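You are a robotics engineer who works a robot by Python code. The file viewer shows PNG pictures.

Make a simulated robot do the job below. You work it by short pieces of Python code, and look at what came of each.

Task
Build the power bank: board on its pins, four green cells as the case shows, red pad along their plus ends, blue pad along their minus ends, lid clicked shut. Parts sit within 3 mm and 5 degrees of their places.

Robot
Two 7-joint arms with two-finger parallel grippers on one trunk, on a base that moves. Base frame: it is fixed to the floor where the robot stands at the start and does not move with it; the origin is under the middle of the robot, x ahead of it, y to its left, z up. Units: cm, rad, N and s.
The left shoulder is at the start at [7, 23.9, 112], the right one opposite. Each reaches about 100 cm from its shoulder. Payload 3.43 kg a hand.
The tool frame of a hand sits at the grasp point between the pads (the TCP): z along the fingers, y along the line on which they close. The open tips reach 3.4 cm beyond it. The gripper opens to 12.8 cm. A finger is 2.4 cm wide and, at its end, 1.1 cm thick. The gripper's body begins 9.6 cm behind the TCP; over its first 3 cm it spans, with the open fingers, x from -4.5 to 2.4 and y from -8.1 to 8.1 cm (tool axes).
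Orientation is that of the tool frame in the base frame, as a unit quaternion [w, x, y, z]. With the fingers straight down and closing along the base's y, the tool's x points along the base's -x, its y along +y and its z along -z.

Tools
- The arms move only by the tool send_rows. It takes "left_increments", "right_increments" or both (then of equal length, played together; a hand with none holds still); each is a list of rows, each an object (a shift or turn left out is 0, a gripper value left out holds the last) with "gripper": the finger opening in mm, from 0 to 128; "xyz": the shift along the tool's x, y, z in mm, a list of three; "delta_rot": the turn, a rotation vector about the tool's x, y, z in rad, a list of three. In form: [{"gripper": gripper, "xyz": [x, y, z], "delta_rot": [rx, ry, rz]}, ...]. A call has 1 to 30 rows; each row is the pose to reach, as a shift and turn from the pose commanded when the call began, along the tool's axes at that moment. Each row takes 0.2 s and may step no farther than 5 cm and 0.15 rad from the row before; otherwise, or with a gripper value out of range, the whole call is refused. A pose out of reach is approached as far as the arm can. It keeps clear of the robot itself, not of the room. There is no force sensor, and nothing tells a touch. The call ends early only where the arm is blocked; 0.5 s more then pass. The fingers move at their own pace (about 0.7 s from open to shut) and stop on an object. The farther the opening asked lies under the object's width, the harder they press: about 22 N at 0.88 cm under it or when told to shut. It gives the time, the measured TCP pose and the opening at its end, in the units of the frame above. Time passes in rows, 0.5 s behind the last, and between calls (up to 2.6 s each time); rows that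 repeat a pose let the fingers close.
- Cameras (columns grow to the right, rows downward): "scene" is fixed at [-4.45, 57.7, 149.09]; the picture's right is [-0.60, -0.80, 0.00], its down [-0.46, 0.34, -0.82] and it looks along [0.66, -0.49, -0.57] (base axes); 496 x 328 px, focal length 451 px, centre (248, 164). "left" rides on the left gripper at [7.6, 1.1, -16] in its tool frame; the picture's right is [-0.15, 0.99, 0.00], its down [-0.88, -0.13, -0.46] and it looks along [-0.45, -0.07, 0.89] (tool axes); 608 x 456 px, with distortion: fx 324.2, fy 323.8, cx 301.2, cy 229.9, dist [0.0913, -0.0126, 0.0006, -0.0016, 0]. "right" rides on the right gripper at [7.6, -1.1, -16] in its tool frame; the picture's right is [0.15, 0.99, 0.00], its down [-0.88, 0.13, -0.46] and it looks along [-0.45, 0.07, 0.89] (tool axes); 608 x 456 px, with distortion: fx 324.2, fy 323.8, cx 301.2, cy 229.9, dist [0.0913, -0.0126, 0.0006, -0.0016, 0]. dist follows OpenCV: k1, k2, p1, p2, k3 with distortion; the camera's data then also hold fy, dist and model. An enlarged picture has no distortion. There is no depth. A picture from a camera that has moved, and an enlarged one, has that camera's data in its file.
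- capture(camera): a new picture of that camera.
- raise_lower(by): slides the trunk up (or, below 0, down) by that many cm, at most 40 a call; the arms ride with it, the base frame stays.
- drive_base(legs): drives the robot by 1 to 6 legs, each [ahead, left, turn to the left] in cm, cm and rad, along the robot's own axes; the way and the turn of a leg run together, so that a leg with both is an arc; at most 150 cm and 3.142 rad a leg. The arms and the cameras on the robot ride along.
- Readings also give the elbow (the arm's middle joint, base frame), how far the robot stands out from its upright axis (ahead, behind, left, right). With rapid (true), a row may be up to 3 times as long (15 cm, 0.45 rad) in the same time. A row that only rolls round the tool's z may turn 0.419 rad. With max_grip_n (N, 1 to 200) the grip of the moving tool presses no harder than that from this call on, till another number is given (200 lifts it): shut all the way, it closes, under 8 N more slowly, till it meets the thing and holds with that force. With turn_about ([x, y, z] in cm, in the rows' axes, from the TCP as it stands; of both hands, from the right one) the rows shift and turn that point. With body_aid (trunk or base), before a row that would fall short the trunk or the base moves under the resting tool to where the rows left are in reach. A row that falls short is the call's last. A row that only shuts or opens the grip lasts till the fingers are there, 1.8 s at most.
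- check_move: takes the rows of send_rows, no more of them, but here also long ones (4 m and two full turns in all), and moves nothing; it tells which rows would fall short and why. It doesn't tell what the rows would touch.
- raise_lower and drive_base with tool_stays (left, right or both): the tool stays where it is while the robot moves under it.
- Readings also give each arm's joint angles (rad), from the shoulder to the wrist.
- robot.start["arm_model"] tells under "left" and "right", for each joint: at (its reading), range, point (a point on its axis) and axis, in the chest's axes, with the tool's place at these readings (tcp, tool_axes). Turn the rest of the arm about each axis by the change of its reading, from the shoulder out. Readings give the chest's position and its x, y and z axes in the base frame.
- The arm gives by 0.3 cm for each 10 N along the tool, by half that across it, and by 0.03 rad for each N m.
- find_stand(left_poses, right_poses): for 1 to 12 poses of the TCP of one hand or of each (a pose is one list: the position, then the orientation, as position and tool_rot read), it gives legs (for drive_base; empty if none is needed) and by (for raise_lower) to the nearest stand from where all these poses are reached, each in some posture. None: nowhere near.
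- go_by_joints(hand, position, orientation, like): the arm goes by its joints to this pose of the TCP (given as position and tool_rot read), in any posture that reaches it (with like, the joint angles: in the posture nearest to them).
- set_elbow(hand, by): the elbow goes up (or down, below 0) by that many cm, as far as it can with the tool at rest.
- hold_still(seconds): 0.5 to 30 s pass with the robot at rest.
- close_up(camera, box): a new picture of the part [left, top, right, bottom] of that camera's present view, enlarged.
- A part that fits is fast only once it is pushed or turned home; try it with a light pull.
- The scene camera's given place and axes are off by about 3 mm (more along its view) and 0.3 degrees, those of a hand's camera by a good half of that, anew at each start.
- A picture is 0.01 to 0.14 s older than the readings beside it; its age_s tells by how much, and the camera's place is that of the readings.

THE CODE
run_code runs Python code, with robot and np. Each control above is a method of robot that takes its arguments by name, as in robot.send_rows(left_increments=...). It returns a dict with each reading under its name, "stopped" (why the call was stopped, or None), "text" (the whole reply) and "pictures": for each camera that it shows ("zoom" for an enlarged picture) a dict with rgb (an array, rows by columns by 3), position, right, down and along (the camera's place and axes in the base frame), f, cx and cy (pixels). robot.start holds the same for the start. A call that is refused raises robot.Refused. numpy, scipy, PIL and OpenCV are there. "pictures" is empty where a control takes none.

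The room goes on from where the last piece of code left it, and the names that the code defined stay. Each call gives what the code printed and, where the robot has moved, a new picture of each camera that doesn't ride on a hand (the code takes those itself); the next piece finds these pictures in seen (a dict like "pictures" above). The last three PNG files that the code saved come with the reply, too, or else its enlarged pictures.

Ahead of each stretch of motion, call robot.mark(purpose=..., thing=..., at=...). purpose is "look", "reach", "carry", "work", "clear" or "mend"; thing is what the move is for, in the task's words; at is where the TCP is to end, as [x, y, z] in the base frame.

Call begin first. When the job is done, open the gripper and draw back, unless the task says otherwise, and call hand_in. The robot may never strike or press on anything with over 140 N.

Request:
begin()

```text
The code runs in /workdir/runs/start0.
time: 0.0
left_position: [43.88, 50.05, 108.83]
left_tool_rot: [-0.001, 0.0, 1.0, 0.0]
left_opening: 12.82
left_joint angles: [2.028, 1.367, -1.503, 1.937, 1.861, -2.012, 0.639]
left_elbow: [17.57, 65.19, 117.37]
right_position: [35.98, -4.34, 111.69]
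right_tool_rot: [-0.001, 0.0, 1.0, -0.001]
right_opening: 12.77
right_joint angles: [1.773, 0.281, -1.014, 2.187, -1.03, 1.927, -1.079]
right_elbow: [47.45, -33.19, 121.97]
trunk travel left (down, up): [-60.0, 34.0]
robot x, y, heading: [0.25, -0.13, -0.002]
stands out: [56.3, 29.9, 72.7, 41.0]
chest position: [0.41, 0.18, 112.01]
chest axes: [[1.0, 0.0, -0.0032], [0.0, 1.0, -0.0017], [0.0032, 0.0017, 1.0]]
at 0 s; pictures: scene
```

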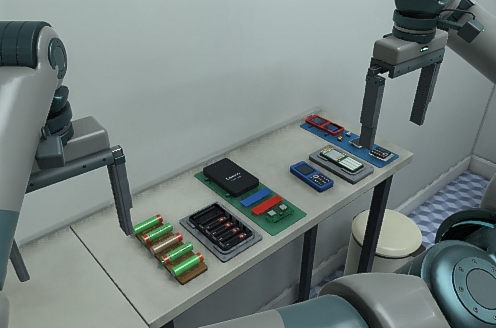

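```python
import json
print(robot.start.keys())
print(robot.start['arm_model'])
from PIL import Image
def save(p,name,scale=1):
    im=Image.fromarray(p['rgb'])
    if scale!=1: im=im.resize((int(im.width*scale),int(im.height*scale)),Image.LANCZOS)
    im.save(name)
r=robot.close_up(camera='scene',box=[120,140,320,290])
print(r['text'])
z=r['pictures']['zoom']; print({k:v for k,v in z.items() if k!='rgb'}, z['rgb'].shape)
save(z,'z.png')
L0=robot.capture(camera='left')['pictures']['left']; R0=robot.capture(camera='right')['pictures']['right']
print({k:v for k,v in L0.items() if k!='rgb'})
save(L0,'l.png',1.5);save(R0,'r.png',1.5)
```

```text
dict_keys(['stopped', 'text', 'time', 'left_position', 'left_tool_rot', 'left_opening', 'left_joint angles', 'left_elbow', 'right_position', 'right_tool_rot', 'right_opening', 'right_joint angles', 'right_elbow', 'trunk travel left (down, up)', 'robot x, y, heading', 'stands out', 'chest position', 'chest axes', 'pictures', 'arm_model'])
{'left': {'at': [2.02895, 1.36677, -1.50186, 1.93749, 1.86104, -2.01271, 0.63949], 'range': [[-1.15192, 2.96706], [-0.40143, 2.56563], [-2.56563, 2.56563], [0.03491, 2.51327], [-2.86234, 2.86234], [-2.00713, 2.00713], [-3.00197, 3.00197]], 'point': [[6.64, 16.13, 0.09], [6.64, 23.75, 0.1], [8.97, 36.33, 1.28], [17.17, 65.03, 5.66], [26.49, 61.95, 11.15], [43.04, 49.58, 21.0], [43.07, 49.6, 15.5]], 'axis': [[0.0, -1.0, -0.0017], [-0.4452, -0.0016, 0.8954], [-0.1814, -0.9791, -0.0919], [0.5044, -0.0124, -0.8634], [-0.723, 0.5405, -0.4302], [-0.5966, -0.8025, -0.0055], [-0.0055, -0.0027, 1.0]], 'slides': [False, False, False, False, False, False, False], 'tcp': [43.17, 49.65, -2.6], 'tool_axes': [[-1.0, -0.0002, -0.0055], [-0.0002, 1.0, 0.0027], [0.0055, 0.0027, -1.0]]}, 'right': {'at': [1.77413, 0.28013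, -1.01369, 2.18742, -1.02905, 1.92772, -1.07826], 'range': [[-1.15192, 2.96706], [-0.40143, 2.56563], [-2.56563, 2.56563], [0.03491, 2.51327], [-2.86234, 2.86234], [-2.00713, 2.00713], [-3.00197, 3.00197]], 'point': [[6.64, -16.52, 0.03], [6.64, -24.14, 0.02], [18.73, -27.7, 2.54], [47.33, -33.34, 10.29], [45.27, -23.66, 15.64], [35.09, -4.78, 23.63], [35.12, -4.76, 18.13]], 'axis': [[0.0, -1.0, -0.0017], [0.2051, 0.0017, -0.9787], [0.9406, -0.2768, 0.1966], [-0.3171, -0.5095, 0.7999], [-0.4449, 0.8248, 0.3489], [-0.8811, -0.4728, -0.0059], [0.0054, 0.0024, -1.0]], 'slides': [False, False, False, False, False, False, False], 'tcp': [35.21, -4.72, 0.03], 'tool_axes': [[-1.0, 0.0001, -0.0054], [0.0001, 1.0, 0.0024], [0.0054, 0.0024, -1.0]]}}
2.19 times; it has an f, cx and cy of its own
{'position': array([ -4.45,  57.7 , 149.09]), 'right': array([-0.5973, -0.802 ,  0.    ]), 'down': array([-0.4571,  0.3404, -0.8217]), 'along': array([ 0.659 , -0.4908, -0.5699]), 'f': 985.3, 'cx': 309.2, 'cy': 52.5, 'age_s': 0.138} (328, 496, 3)
{'position': array([ 36.15,  51.23, 124.79]), 'right': array([ 1.473e-01,  9.891e-01, -7.000e-04]), 'down': array([ 0.8809, -0.1309,  0.4549]), 'along': array([ 0.4499, -0.0676, -0.8905]), 'f': 324.2, 'cx': 301.2, 'cy': 229.9, 'fy': 323.8, 'dist': array([ 0.0913, -0.0126,  0.0006, -0.0016,  0.    ]), 'model': 'radial', 'age_s': 0.11}
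at 0 s; pictures: z.png, l.png, r.png
```

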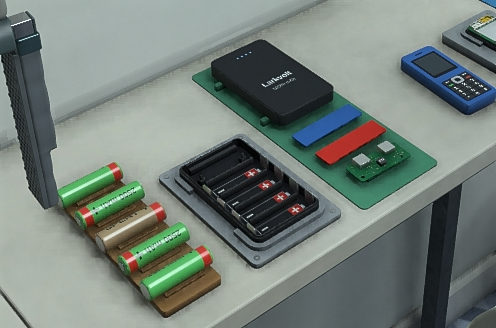

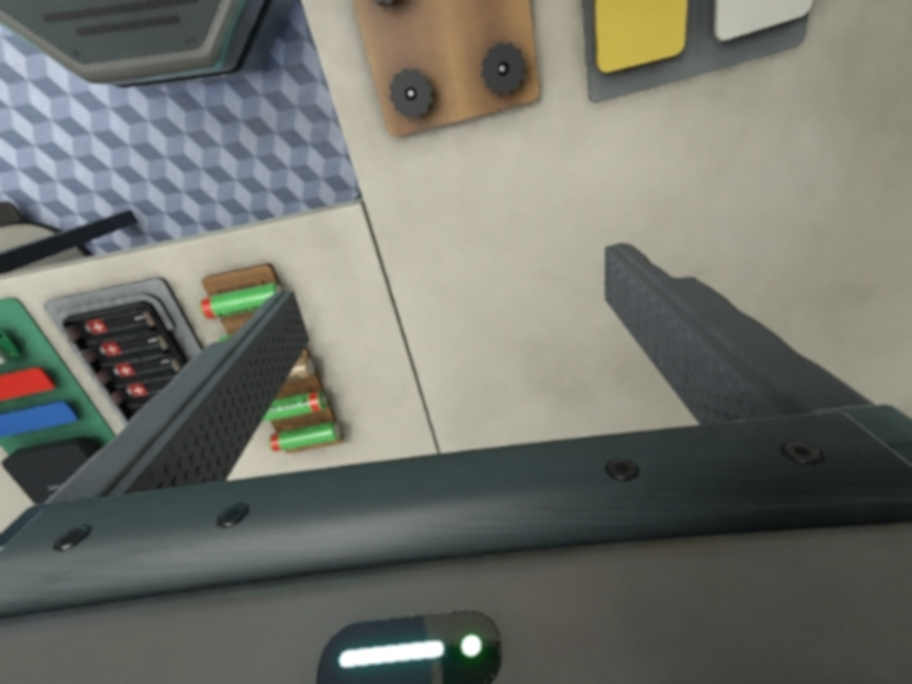

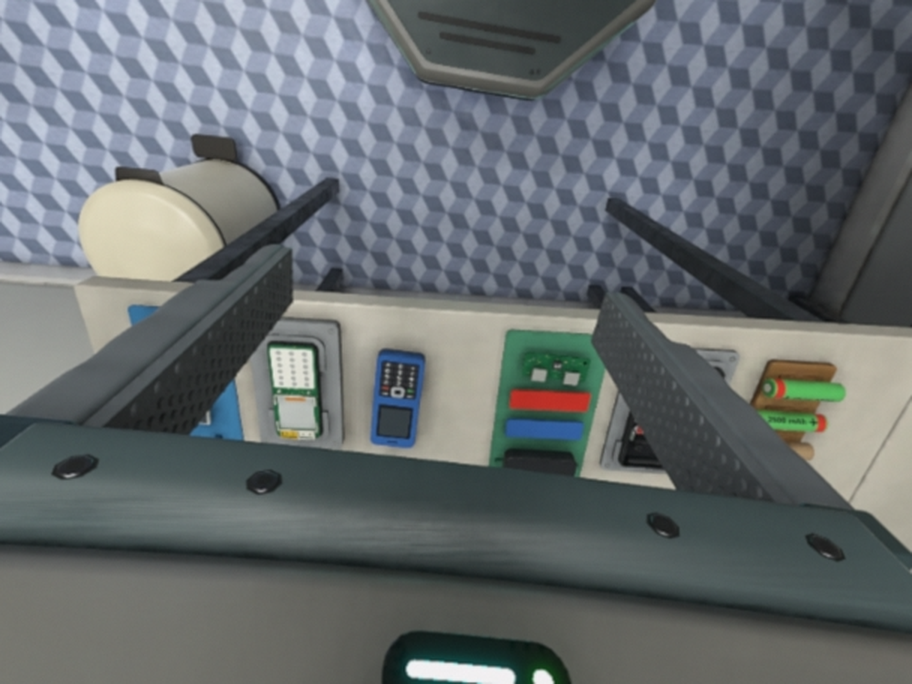

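```python
def zoom(cam,box,name=None,scale=2):
    z=robot.close_up(camera=cam,box=box)['pictures']['zoom']
    if name: save(z,name,scale)
    return z
Zc=zoom('scene',[172,195,272,267],'a.png')
Zb=zoom('scene',[232,175,314,235],'b.png')
Zr=zoom('scene',[120,208,220,290],'c.png')
```

```text
at 0 s; pictures: a.png, b.png, c.png
```

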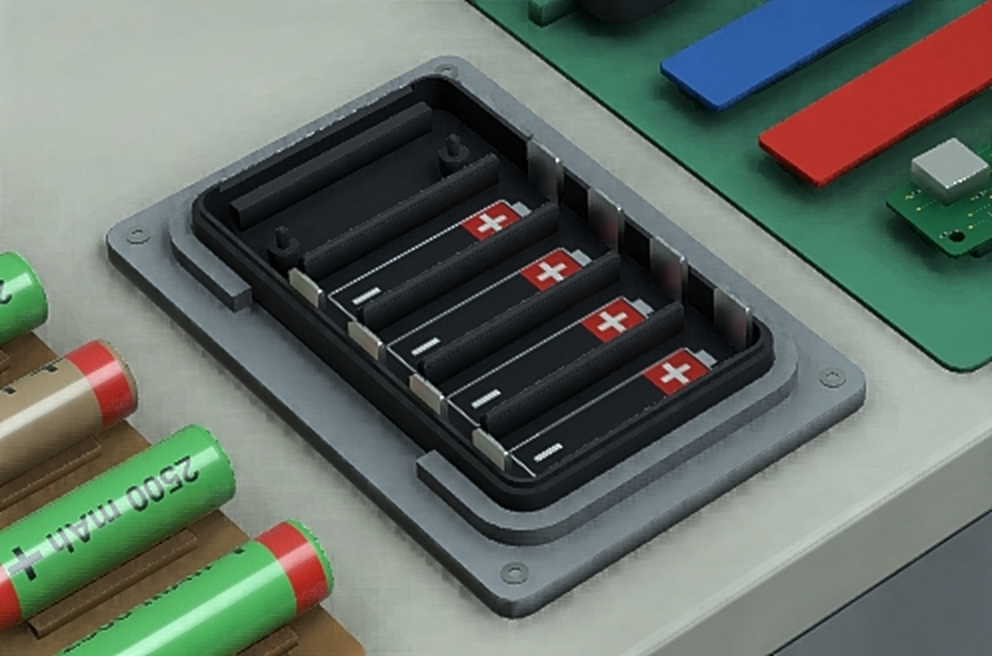

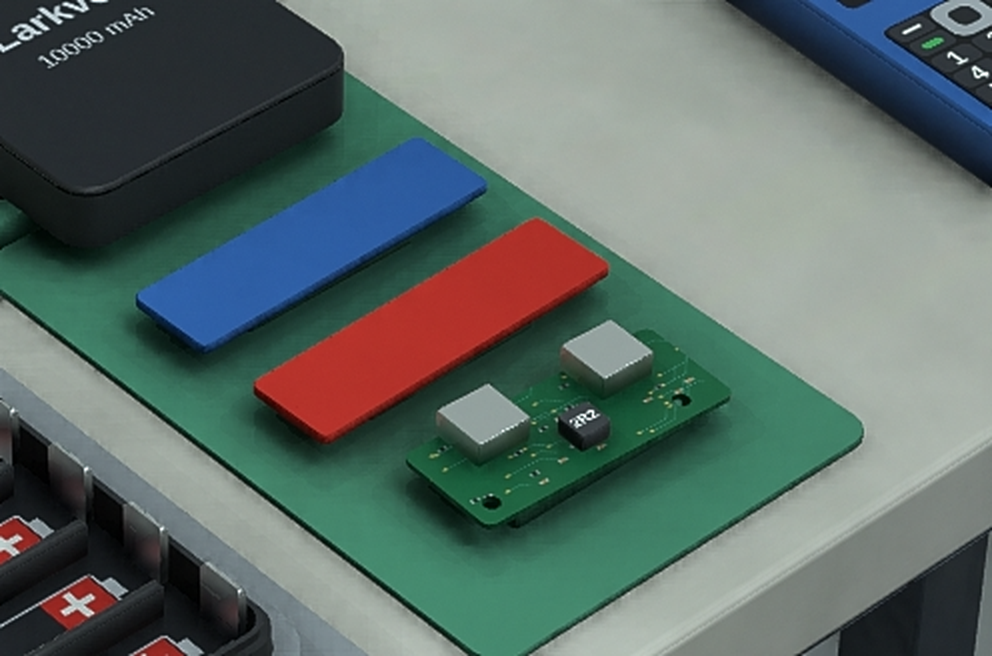

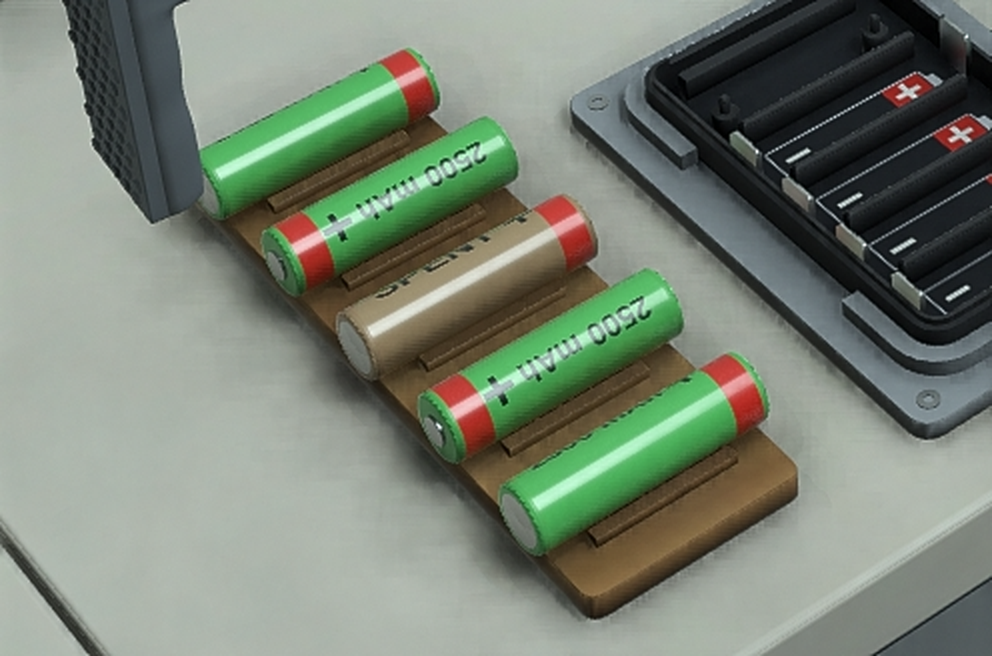

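```python
Zl=zoom('scene',[190,150,280,212],'a.png')
ZR=zoom('right',[310,200,580,330],'b.png')
ZL=zoom('left',[0,165,240,335],'c.png')
print({k:v for k,v in ZR.items() if k!='rgb'},ZR['rgb'].shape)
```

```text
{'position': array([ 28.33,  -5.44, 127.56]), 'right': array([-1.467e-01,  9.891e-01, -5.000e-04]), 'down': array([0.8812, 0.1309, 0.4542]), 'along': array([ 0.4494,  0.0662, -0.8909]), 'f': 769.2, 'cx': -21.0, 'cy': 144.8, 'age_s': 0.131} (454, 608, 3)
at 0 s; pictures: a.png, b.png, c.png
```

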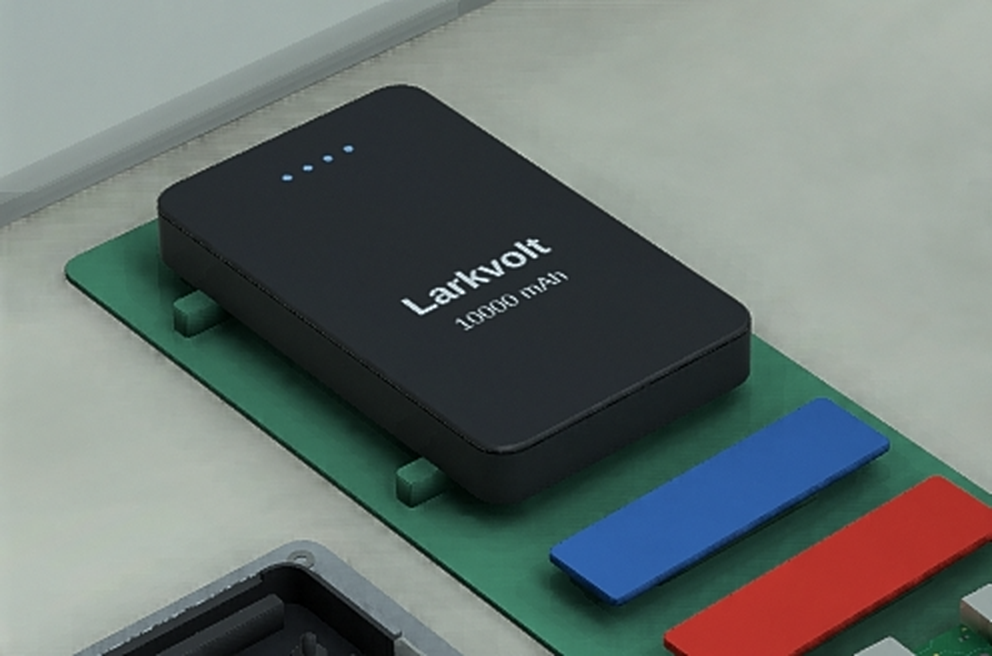

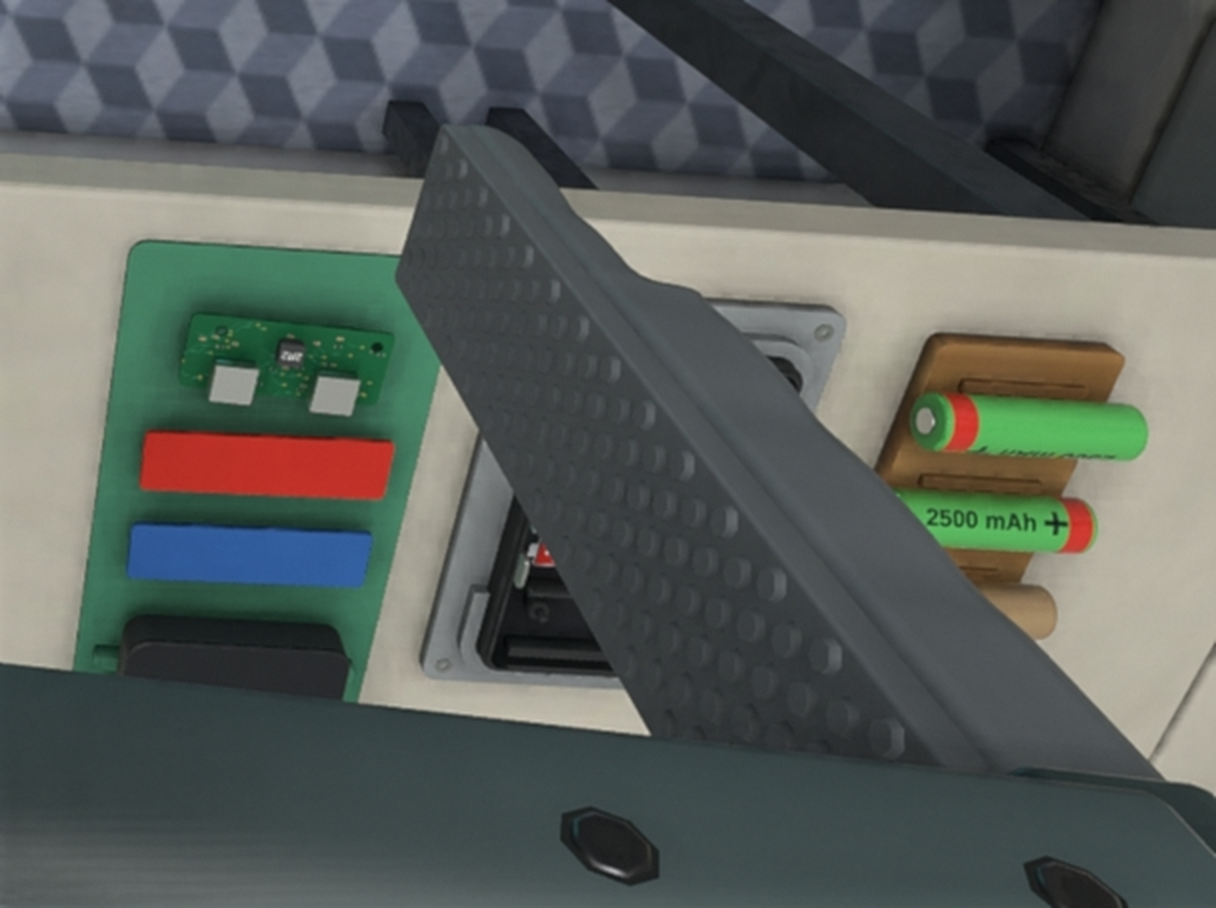

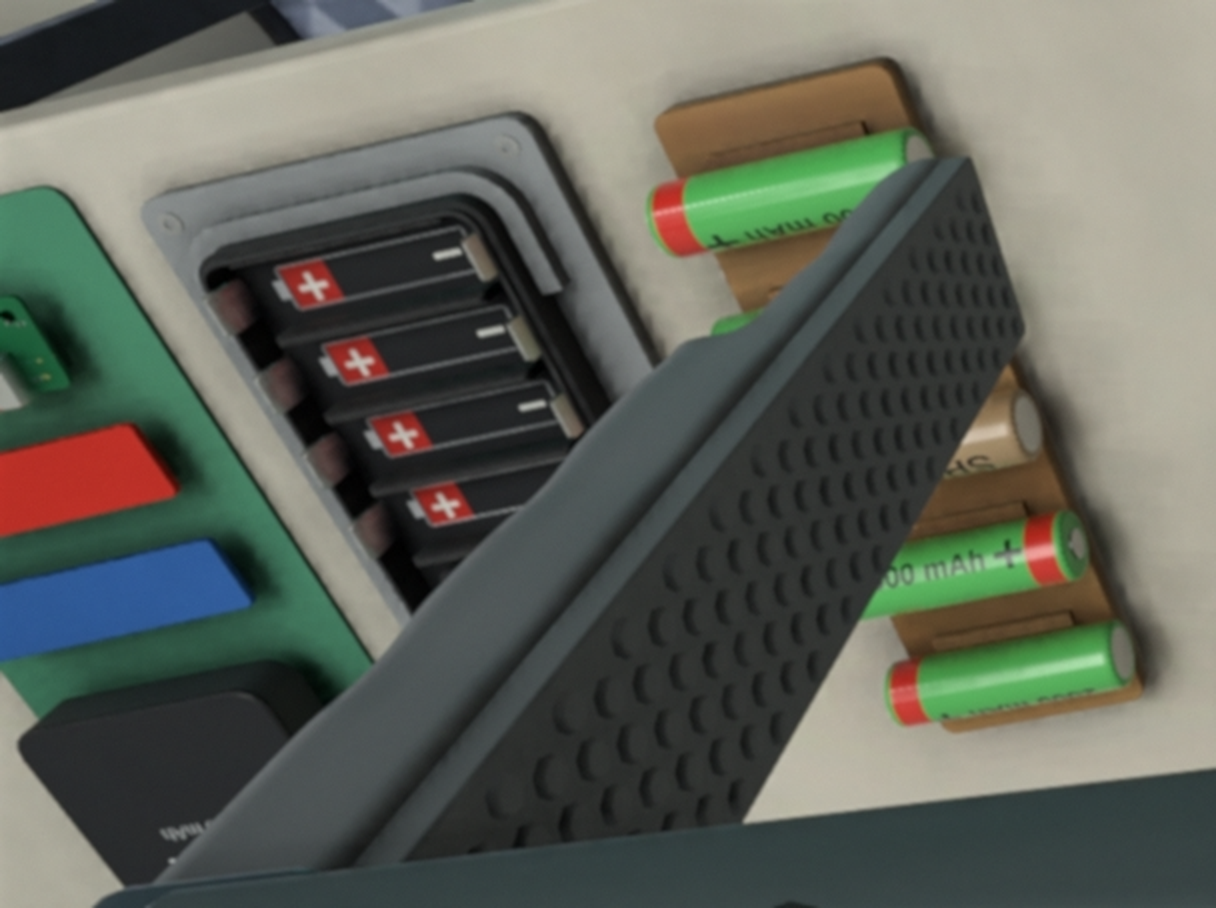

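```python
import cv2
from scipy.spatial.transform import Rotation as Rot
np.set_printoptions(precision=2,suppress=True,linewidth=150)
def ray(p,u,v,s=1):
    u=u/s;v=v/s
    if 'dist' in p:
        K=np.array([[p['f'],0,p['cx']],[0,p['fy'],p['cy']],[0,0,1]])
        x,y=cv2.undistortPoints(np.array([[[u,v]]],float),K,np.array(p['dist']))[0,0]
    else:
        x=(u-p['cx'])/p['f'];y=(v-p['cy'])/p['f']
    d=x*np.array(p['right'])+y*np.array(p['down'])+np.array(p['along'])
    return np.array(p['position'],float),d/np.linalg.norm(d)
def onz(p,u,v,z,s=1):
    o,d=ray(p,u,v,s); return o+d*(z-o[2])/d[2]
def tri(*rs):
    A=np.zeros((3,3));b=np.zeros(3)
    for o,d in rs:
        M=np.eye(3)-np.outer(d,d);A+=M;b+=M@o
    x=np.linalg.solve(A,b)
    return x,np.array([np.linalg.norm(np.cross(x-o,d)) for o,d in rs])
def proj(p,X,s=1):
    X=np.atleast_2d(X)-np.array(p['position'])
    c=np.stack([X@np.array(p['right']),X@np.array(p['down']),X@np.array(p['along'])],1)
    if 'dist' in p:
        K=np.array([[p['f'],0,p['cx']],[0,p['fy'],p['cy']],[0,0,1]])
        return cv2.projectPoints(c,np.zeros(3),np.zeros(3),K,np.array(p['dist']))[0][:,0]*s
    return (c[:,:2]/c[:,2:]*p['f']+[p['cx'],p['cy']])*s
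P={
'screw near-left':[(Zc,514,573),(ZR,823,331),(ZL,507,146)],
'screw near-right':[(Zc,832,377),(ZL,170,223)],
'screw far-right':[(Zc,446,71),(ZR,443,664)],
'plus1':[(Zc,675,372),(ZL,313,286)],
'plus2':[(Zc,612,322),(ZL,358,361)],
'plus3':[(Zc,551,271),(ZL,402,434)],
'plus4':[(Zc,492,222),(ZL,445,504)],
'minus1':[(Zc,547,452),(ZL,447,255)],
'hole L':[(Zb,491,501),(ZR,377,348),(ZL,7,317)],
'hole R':[(Zb,682,400),(ZR,222,331)],
'red nearL':[(Zb,327,437),(ZR,394,441),(ZL,133,424)],
'red farL':[(Zb,252,386),(ZR,386,499),(ZL,177,489)],
'red nearR':[(Zb,610,265),(ZR,146,431)],
'red farR':[(Zb,537,216),(ZR,140,490)],
'blue nearL':[(Zb,205,346),(ZR,372,533),(ZL,210,539)],
'blue farL':[(Zb,134,297),(ZR,364,587),(ZL,252,600)],
'blue nearR':[(Zb,488,182),(ZR,132,523)],
'blue farR':[(Zb,416,136),(ZR,127,577)],
'2R2':[(Zb,584,416),(ZR,291,356)],
}
for k,v in P.items():
    print(k,*tri(*[ray(p,a,b,2) for p,a,b in v]))
```

```text
screw near-left [47.17 24.84 85.05] [0.25 0.06 0.22]
screw near-right [47.69 16.02 85.27] [0.23 0.23]
screw far-right [62.06 16.98 84.79] [0.09 0.09]
plus1 [49.75 18.83 85.43] [0.23 0.23]
plus2 [51.86 19.05 85.49] [0.24 0.24]
plus3 [54.01 19.23 85.53] [0.22 0.22]
plus4 [56.2  19.39 85.51] [0.21 0.21]
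minus1 [49.46 22.44 85.36] [0.25 0.25]
hole L [49.51 10.96 85.5 ] [0.29 0.13 0.22]
hole R [49.81  6.07 85.11] [0.15 0.15]
red nearL [52.82 12.42 85.49] [0.22 0.08 0.17]
red farL [54.84 12.71 85.62] [0.27 0.19 0.19]
red nearR [53.83  4.48 85.1 ] [0.1 0.1]
red farR [55.98  4.7  85.19] [0.18 0.18]
blue nearL [56.43 12.69 85.5 ] [0.23 0.09 0.18]
blue farL [58.45 12.96 85.61] [0.27 0.18 0.19]
blue nearR [57.46  4.74 85.11] [0.11 0.11]
blue farR [59.6   4.99 85.16] [0.15 0.15]
2R2 [50.17  8.3  85.56] [0.11 0.11]
at 0 s; pictures: none, as the robot has not moved
```

```python
S0=robot.start['pictures']['scene']
for u,v in [(0,232),(250,122),(490,8)]: print('wall base',onz(Zl,u,v,84.6,2))
for u,v in [(150,322),(413,153),(320,110),(70,222)]: print('table',onz(S0,u,v,84.6))
for u,v in [(160,195),(402,82),(752,316),(498,452)]: print('lid',onz(Zl,u,v,86.8,2))
Zw=zoom('scene',[60,90,340,275],'a.png')
Zc2=zoom('scene',[176,196,259,251],'b.png')
im=np.clip((Zc2['rgb']/255.)**0.55*255,0,255).astype(np.uint8)
Image.fromarray(im).resize((1488,984),Image.LANCZOS).save('b.png')
```

```text
wall base [76.15 15.96 84.6 ]
wall base [76.49  8.86 84.6 ]
wall base [77.14  1.37 84.6 ]
table [42.8  42.89 84.6 ]
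table [ 48.5  -35.28  84.6 ]
table [ 80.14 -32.55  84.6 ]
table [75.35 45.28 84.6 ]
lid [72.48 13.75 86.8 ]
lid [72.99  6.78 86.8 ]
lid [60.88  5.82 86.8 ]
lid [60.3  13.02 86.8 ]
at 0 s; pictures: a.png, b.png
```

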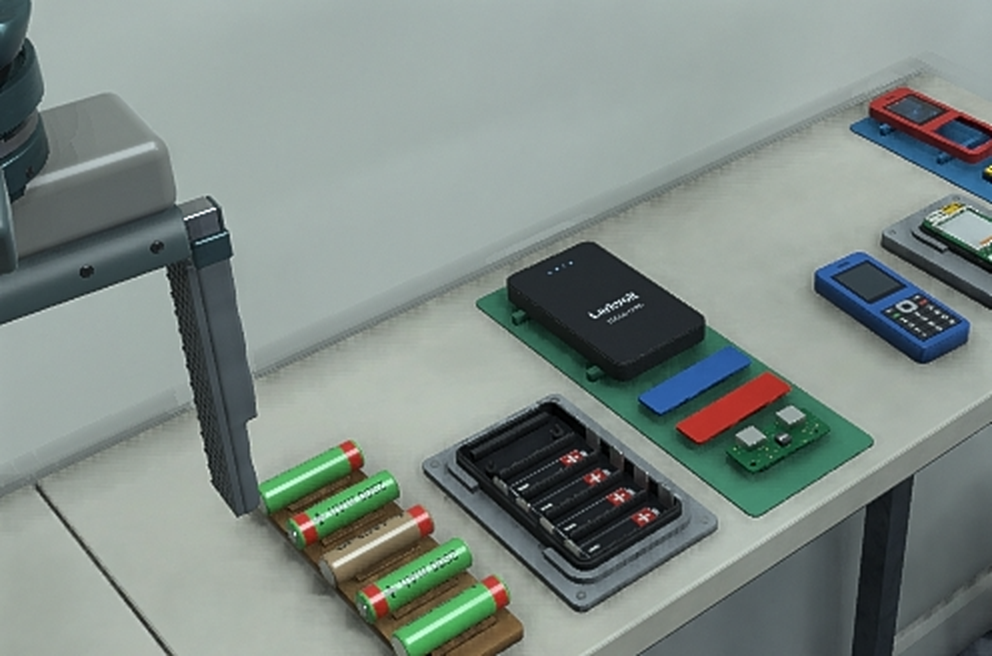

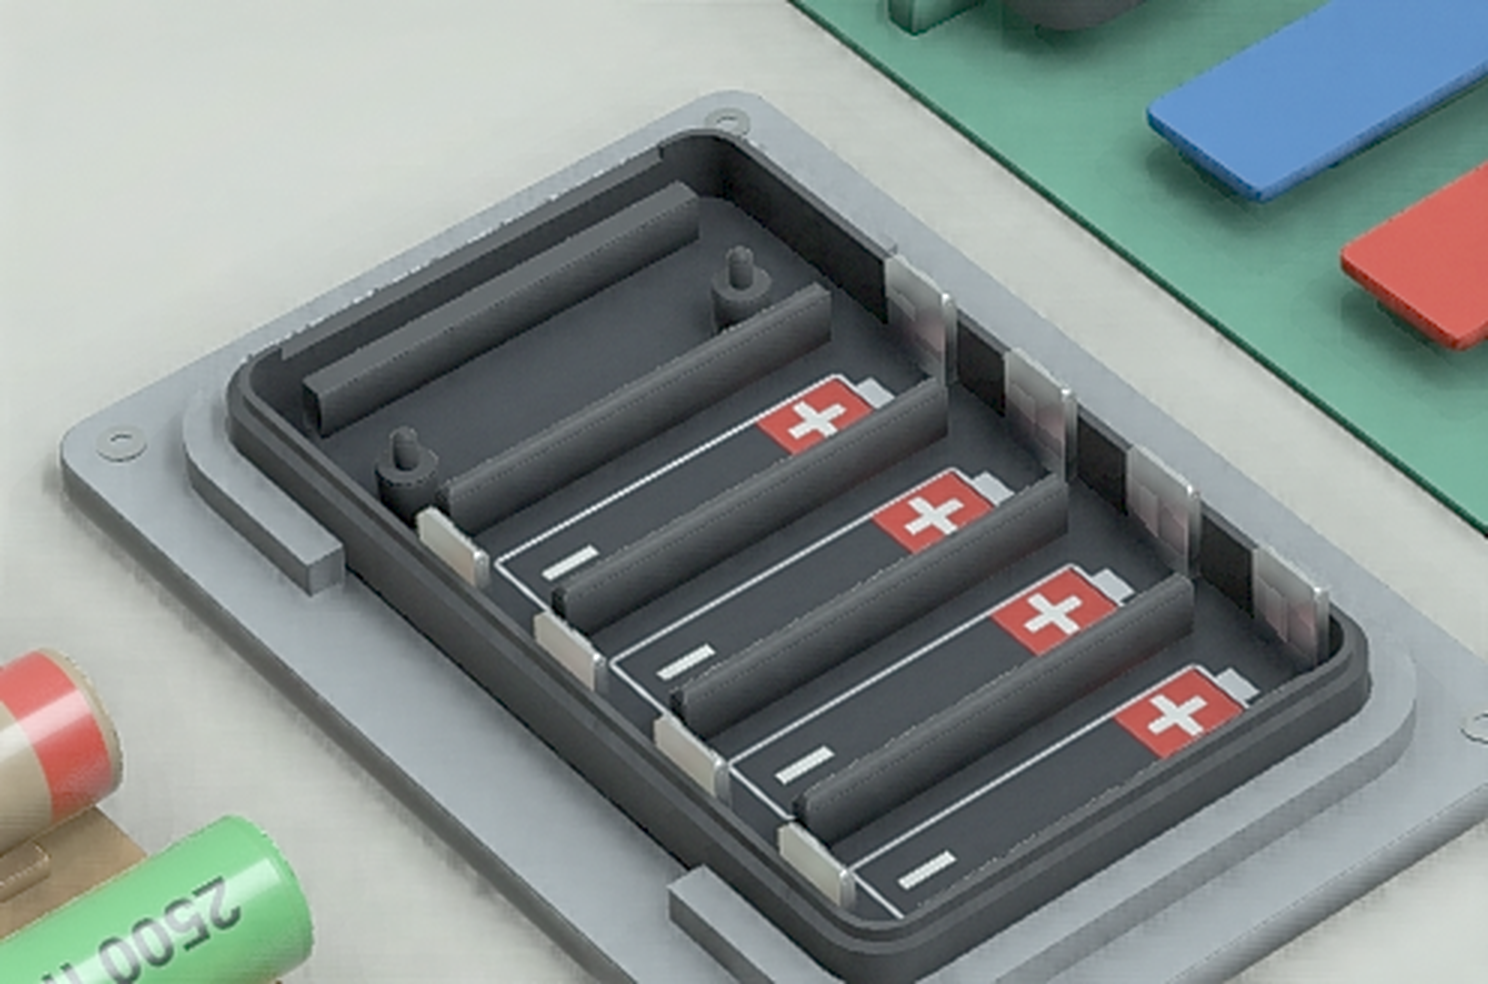

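```python
state={'last':robot.start}
def Rdown(yaw): return Rot.from_euler('z',yaw,degrees=True)*Rot.from_matrix(np.diag([-1.,1,-1]))
def pose(h,r=None):
    r=r or state['last']; q=r[h+'_tool_rot']
    return np.array(r[h+'_position'],float),Rot.from_quat([q[1],q[2],q[3],q[0]])
def yaw_of(R):
    m=R.as_matrix(); return np.degrees(np.arctan2(-m[1,0],-m[0,0]))
def ease(t): return t*t*(3-2*t)
def to_rows(h,ps,Rs,gs,base=None):
    p0,R0=base or pose(h); rows=[]
    for p,R,g in zip(ps,Rs,gs):
        row={'xyz':(R0.inv().apply(np.array(p)-p0)*10).tolist(),'delta_rot':(R0.inv()*R).as_rotvec().tolist()}
        if g is not None: row['gripper']=float(g)
        rows.append(row)
    return rows
def path(h,pts,R1=None,n=10,g=None,base=None,rot_span=(0,1),g_from=0.,lin_rot=False):
    # Bezier curve from the present pose through control points pts
    p0,R0=base or pose(h); R1=R0 if R1 is None else R1
    C=np.array([p0]+[np.array(p,float) for p in pts]); rv=(R0.inv()*R1).as_rotvec()
    ps=[];Rs=[];gs=[]
    for i in range(1,n+1):
        t=ease(i/n); c=C.copy()
        while len(c)>1: c=c[:-1]*(1-t)+c[1:]*t
        s=np.clip((i/n-rot_span[0])/(rot_span[1]-rot_span[0]),0,1); s=s if lin_rot else ease(s)
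        ps.append(c[0]);Rs.append(R0*Rot.from_rotvec(rv*s));gs.append(g if i/n>=g_from else None)
    return to_rows(h,ps,Rs,gs,base=(p0,R0))
def send(left=None,right=None,**kw):
    a={}
    n=max(len(left or []),len(right or []))
    if left: a['left_increments']=left+[left[-1]]*(n-len(left))
    if right: a['right_increments']=right+[right[-1]]*(n-len(right))
    r=robot.send_rows(**a,**kw); state['last']=r
    print('t',r['time'],'stopped',r['stopped'])
    for h in ('left','right'):
        if a.get(h+'_increments'):
            p,R=pose(h); print(h,p,'yaw %.2f'%yaw_of(R),'z axis',np.round(R.as_matrix()[:,2]*1000,1),'open',r[h+'_opening'])
    return r
tgt=[51.4,8.6,95.5]
rows=path('right',[[49,6.5,106],tgt],Rdown(4),n=11,g=58)
print(robot.check_move(right_increments=rows)['text'])
robot.mark(purpose='reach',thing='board',at=tgt)
r=send(right=rows,left=[{'gripper':80}])
print(r['text'])
R1=robot.capture(camera='right')['pictures']['right']; save(R1,'a.png',2)
L1=robot.capture(camera='left')['pictures']['left']; save(L1,'b.png',1.5)
print({k:v for k,v in R1.items() if k!='rgb'})
```

```text
every row is in reach
t 3.5 stopped None
left [ 43.72  49.85 108.93] yaw -0.00 z axis [   -2.    -2. -1000.] open 8.01
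right [51.2   8.53 95.74] yaw 3.78 z axis [    1.8     6.1 -1000. ] open 5.75
time: 3.5
left_position: [43.72, 49.85, 108.93]
left_tool_rot: [-0.001, 0.0, 1.0, -0.001]
left_opening: 8.01
left_joint angles: [2.03, 1.368, -1.501, 1.943, 1.866, -2.014, 0.646]
left_elbow: [17.67, 65.46, 117.59]
right_position: [51.2, 8.53, 95.74]
right_tool_rot: [0.001, -0.033, 0.999, 0.003]
right_opening: 5.75
right_joint angles: [1.677, 0.115, -1.496, 1.74, -1.457, 1.63, -1.578]
right_elbow: [49.57, -25.55, 116.83]
left joints allow a turn about the tool's z of: [3.491, -2.269]
right joints allow a turn about the tool's z of: [5.236, -1.396]
trunk travel left (down, up): [-60.0, 34.0]
robot x, y, heading: [0.25, -0.13, -0.002]
stands out: [58.3, 29.9, 72.8, 31.6]
chest position: [0.46, 0.12, 112.01]
chest axes: [[1.0, 0.0, -0.0035], [0.0, 1.0, -0.0021], [0.0035, 0.0021, 1.0]]
{'position': array([ 43.85,   6.72, 111.57]), 'right': array([-0.21,  0.98,  0.01]), 'down': array([0.87, 0.19, 0.46]), 'along': array([ 0.45,  0.1 , -0.89]), 'f': 324.2, 'cx': 301.2, 'cy': 229.9, 'fy': 323.8, 'dist': array([ 0.09, -0.01,  0.  , -0.  ,  0.  ]), 'model': 'radial', 'age_s': 0.109}
at 4 s; pictures: scene, a.png, b.png
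```

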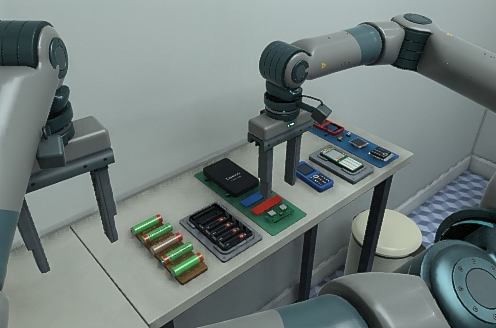

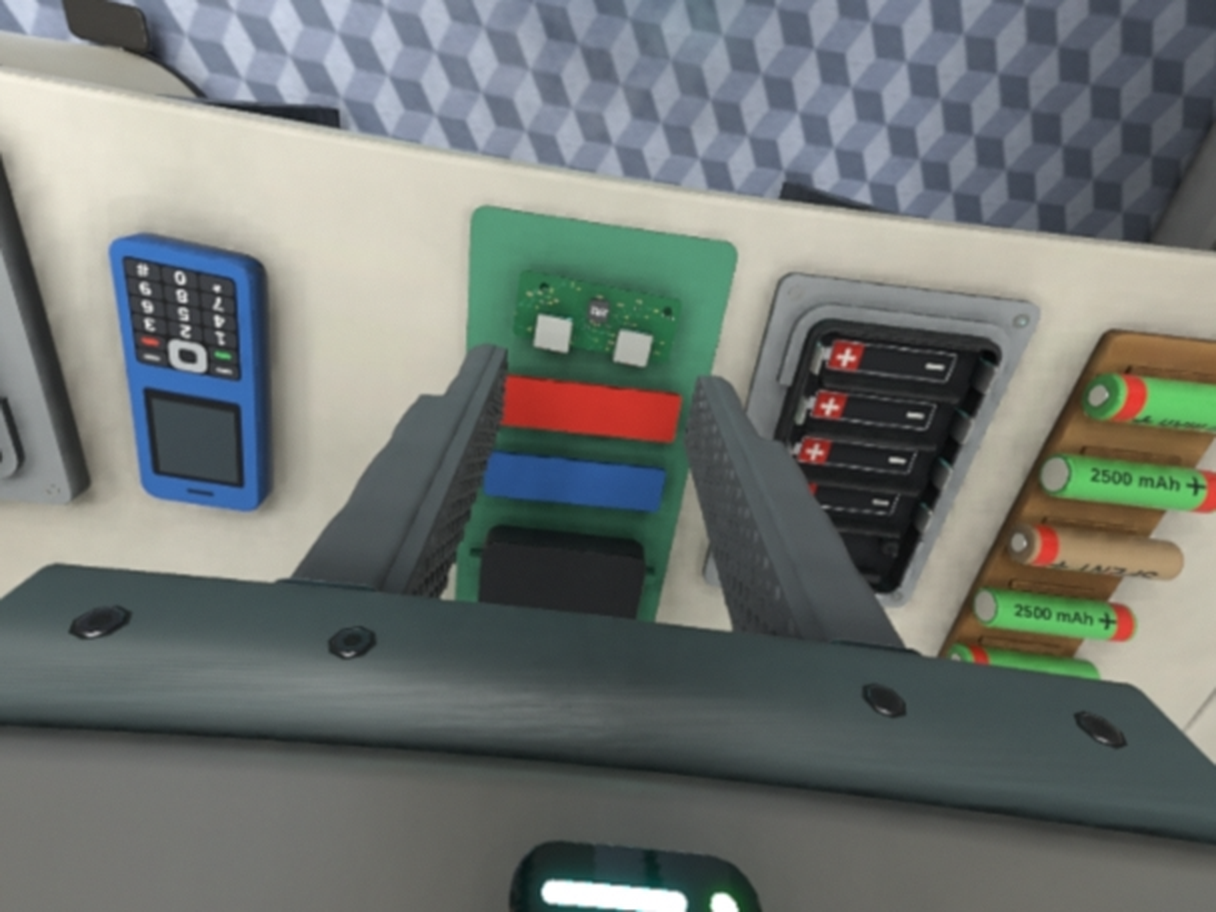

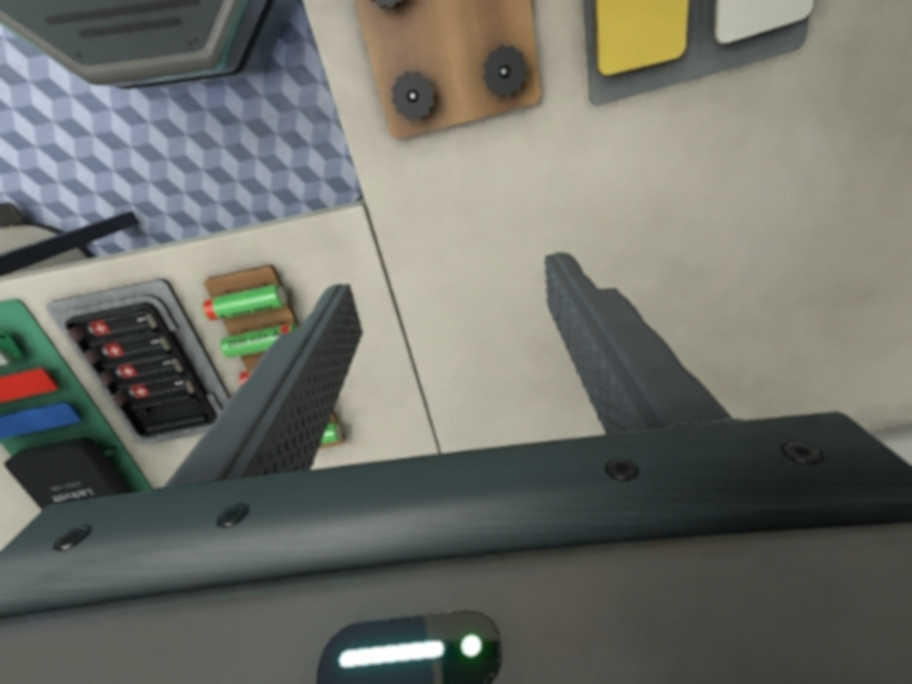

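```python
def gam(p,name,g=0.6,scale=2):
    im=np.clip((p['rgb']/255.)**g*255,0,255).astype(np.uint8)
    Image.fromarray(im).resize((int(im.shape[1]*scale),int(im.shape[0]*scale)),Image.LANCZOS).save(name)
R1b=zoom('right',[245,120,355,202],'a.png')
R1c=zoom('right',[345,125,545,310]); gam(R1c,'b.png')
L1c=zoom('left',[22,178,172,300]); gam(L1c,'c.png')
R1_pose=pose('right'); L1_pose=pose('left')
np.set_printoptions(precision=4)
for p in (R1,R1b,R1c): print(p['position'],p['along'],p['right'],p['f'],p['cx'],p['cy'])
print(R1_pose[0]+R1_pose[1].apply([7.6,-1.1,-16]), state['last']['right_tool_rot'])
print(R1_pose[1].inv().apply(R1['position']-R1_pose[0]))
p,R=pose('right',robot.start);print(R.inv().apply(R0['position']-p))
p,R=pose('left',robot.start);print(R.inv().apply(L0['position']-p))
print(L1_pose[1].inv().apply(L1['position']-L1_pose[0]))
print(robot.capture(camera='right')['text'])
```

```text
[ 43.85   6.72 111.57] [ 0.4456  0.1033 -0.8893] [-0.2127  0.9771  0.0069] 324.2 301.2 229.9
[ 43.85   6.72 111.57] [ 0.4456  0.1033 -0.8893] [-0.2127  0.9771  0.0069] 1798.6 310.2 606.5
[ 43.85   6.72 111.57] [ 0.4456  0.1033 -0.8893] [-0.2127  0.9771  0.0069] 802.1 -39.6 257.3
[ 43.6604   6.8339 111.7164] [0.001, -0.033, 0.999, 0.003]
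[  7.4186  -1.227  -15.8539]
[  7.6817  -1.1317 -15.8524]
[  7.7619   1.18   -15.9445]
[  7.7019   1.3081 -15.9573]
taken
at 4 s; pictures: a.png, b.png, c.png
```

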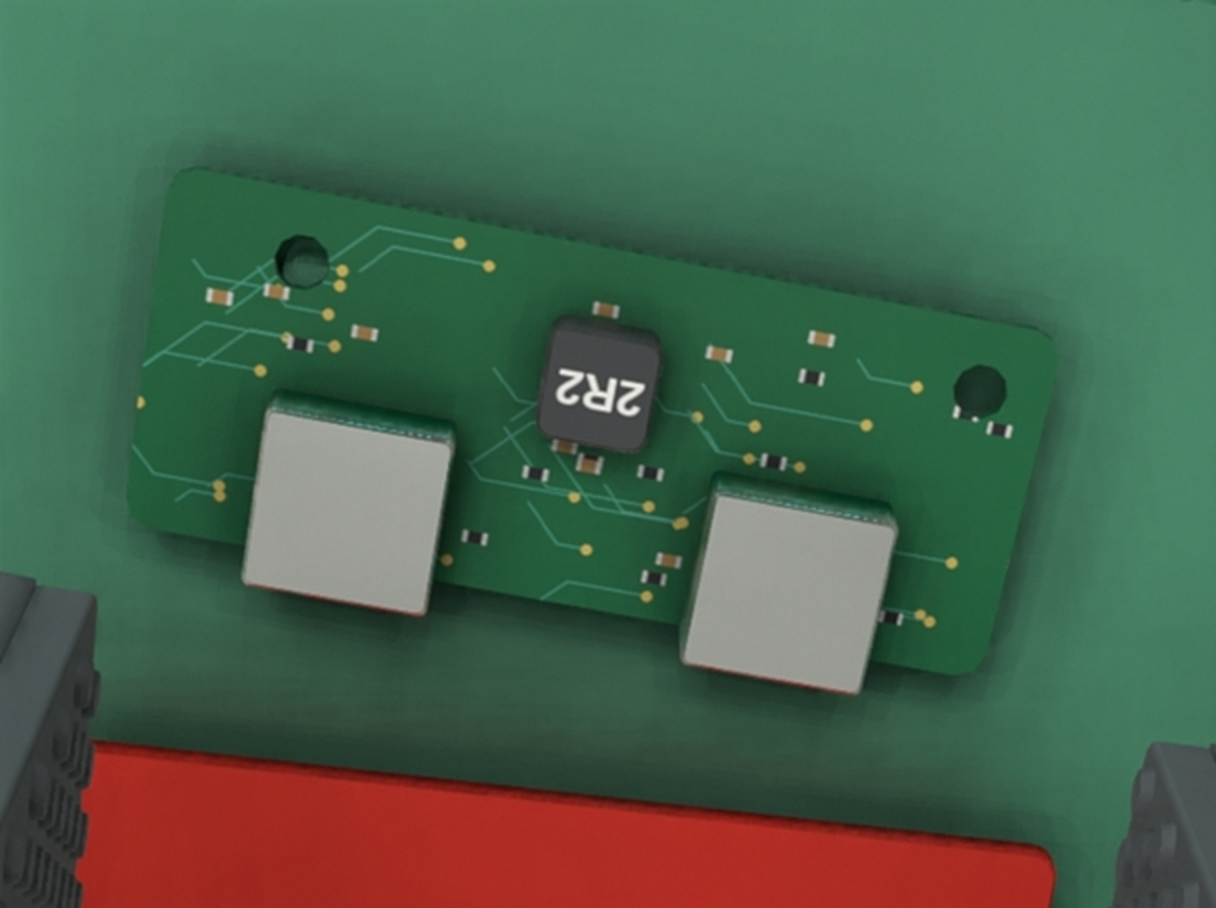

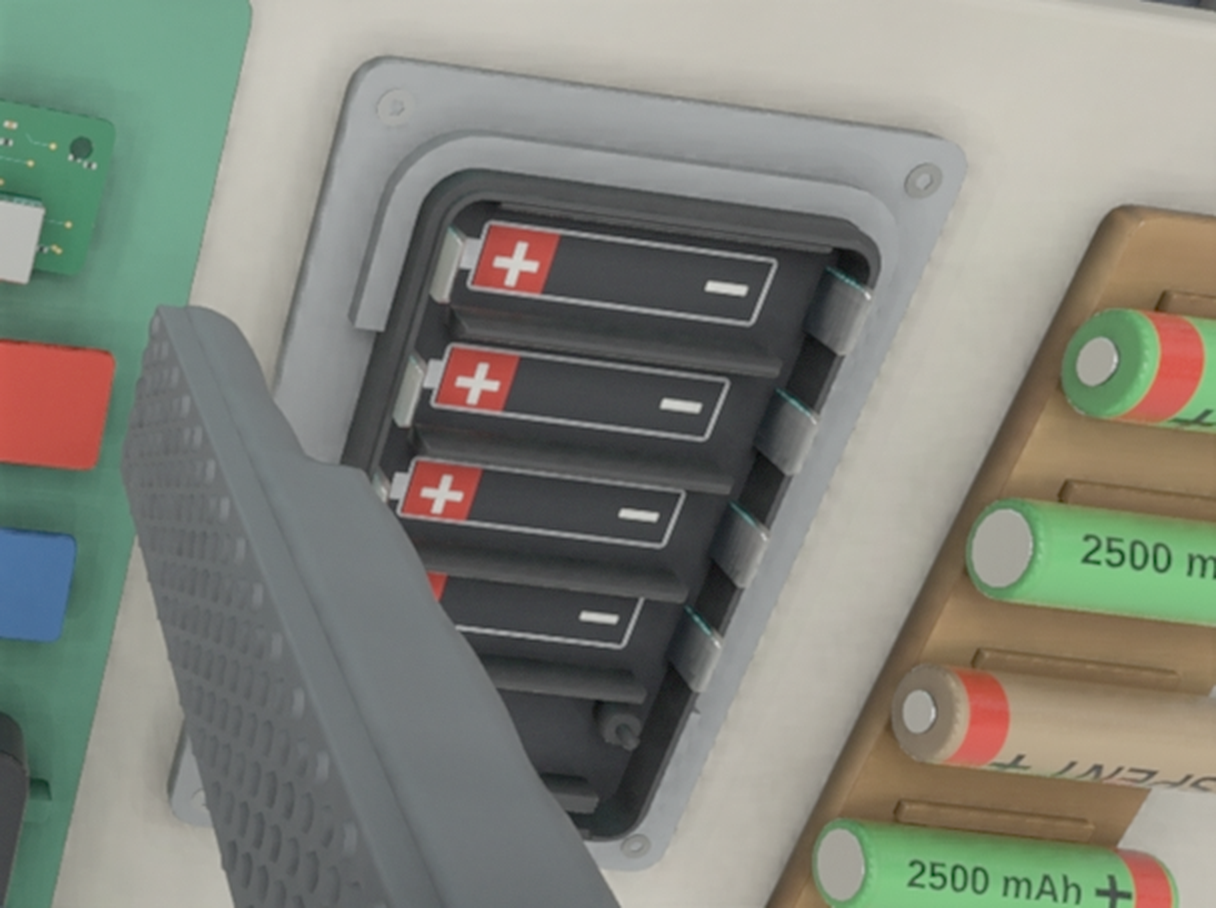

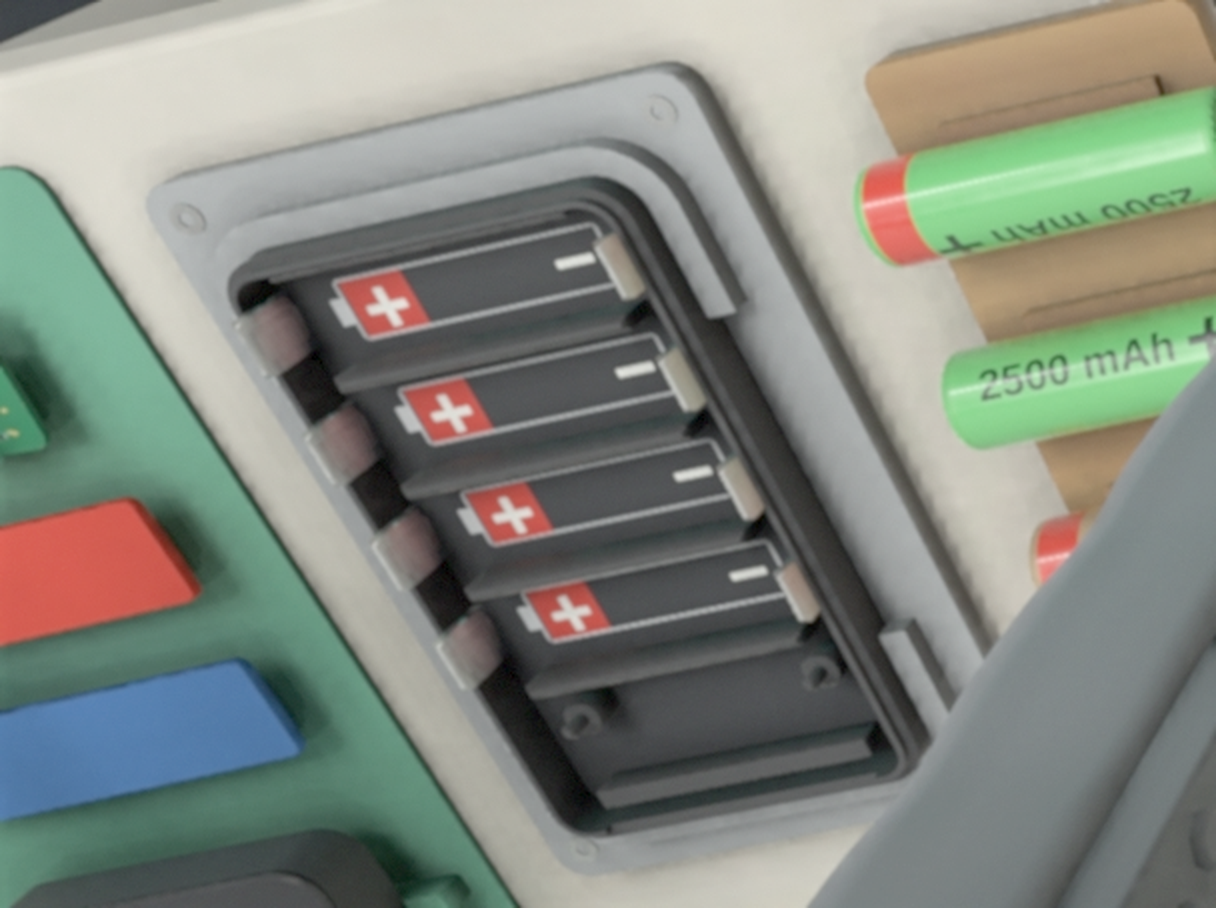

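```python
print(L0['position'],L1['position'],L0['along'],L1['along'],L0['right'],L1['right'])
R1p=zoom('right',[385,222,487,299]); gam(R1p,'a.png',0.45)
L1p=zoom('left',[50,225,151,301]); gam(L1p,'b.png',0.45)
R1f=zoom('right',[215,150,395,285]); gam(R1f,'c.png',0.8)
```

```text
[ 36.15  51.23 124.79] [ 36.05  51.19 124.9 ] [ 0.4499 -0.0676 -0.8905] [ 0.4473 -0.0691 -0.8917] [ 0.1473  0.9891 -0.0007] [ 0.1466  0.9891 -0.0031]
at 4 s; pictures: a.png, b.png, c.png
```

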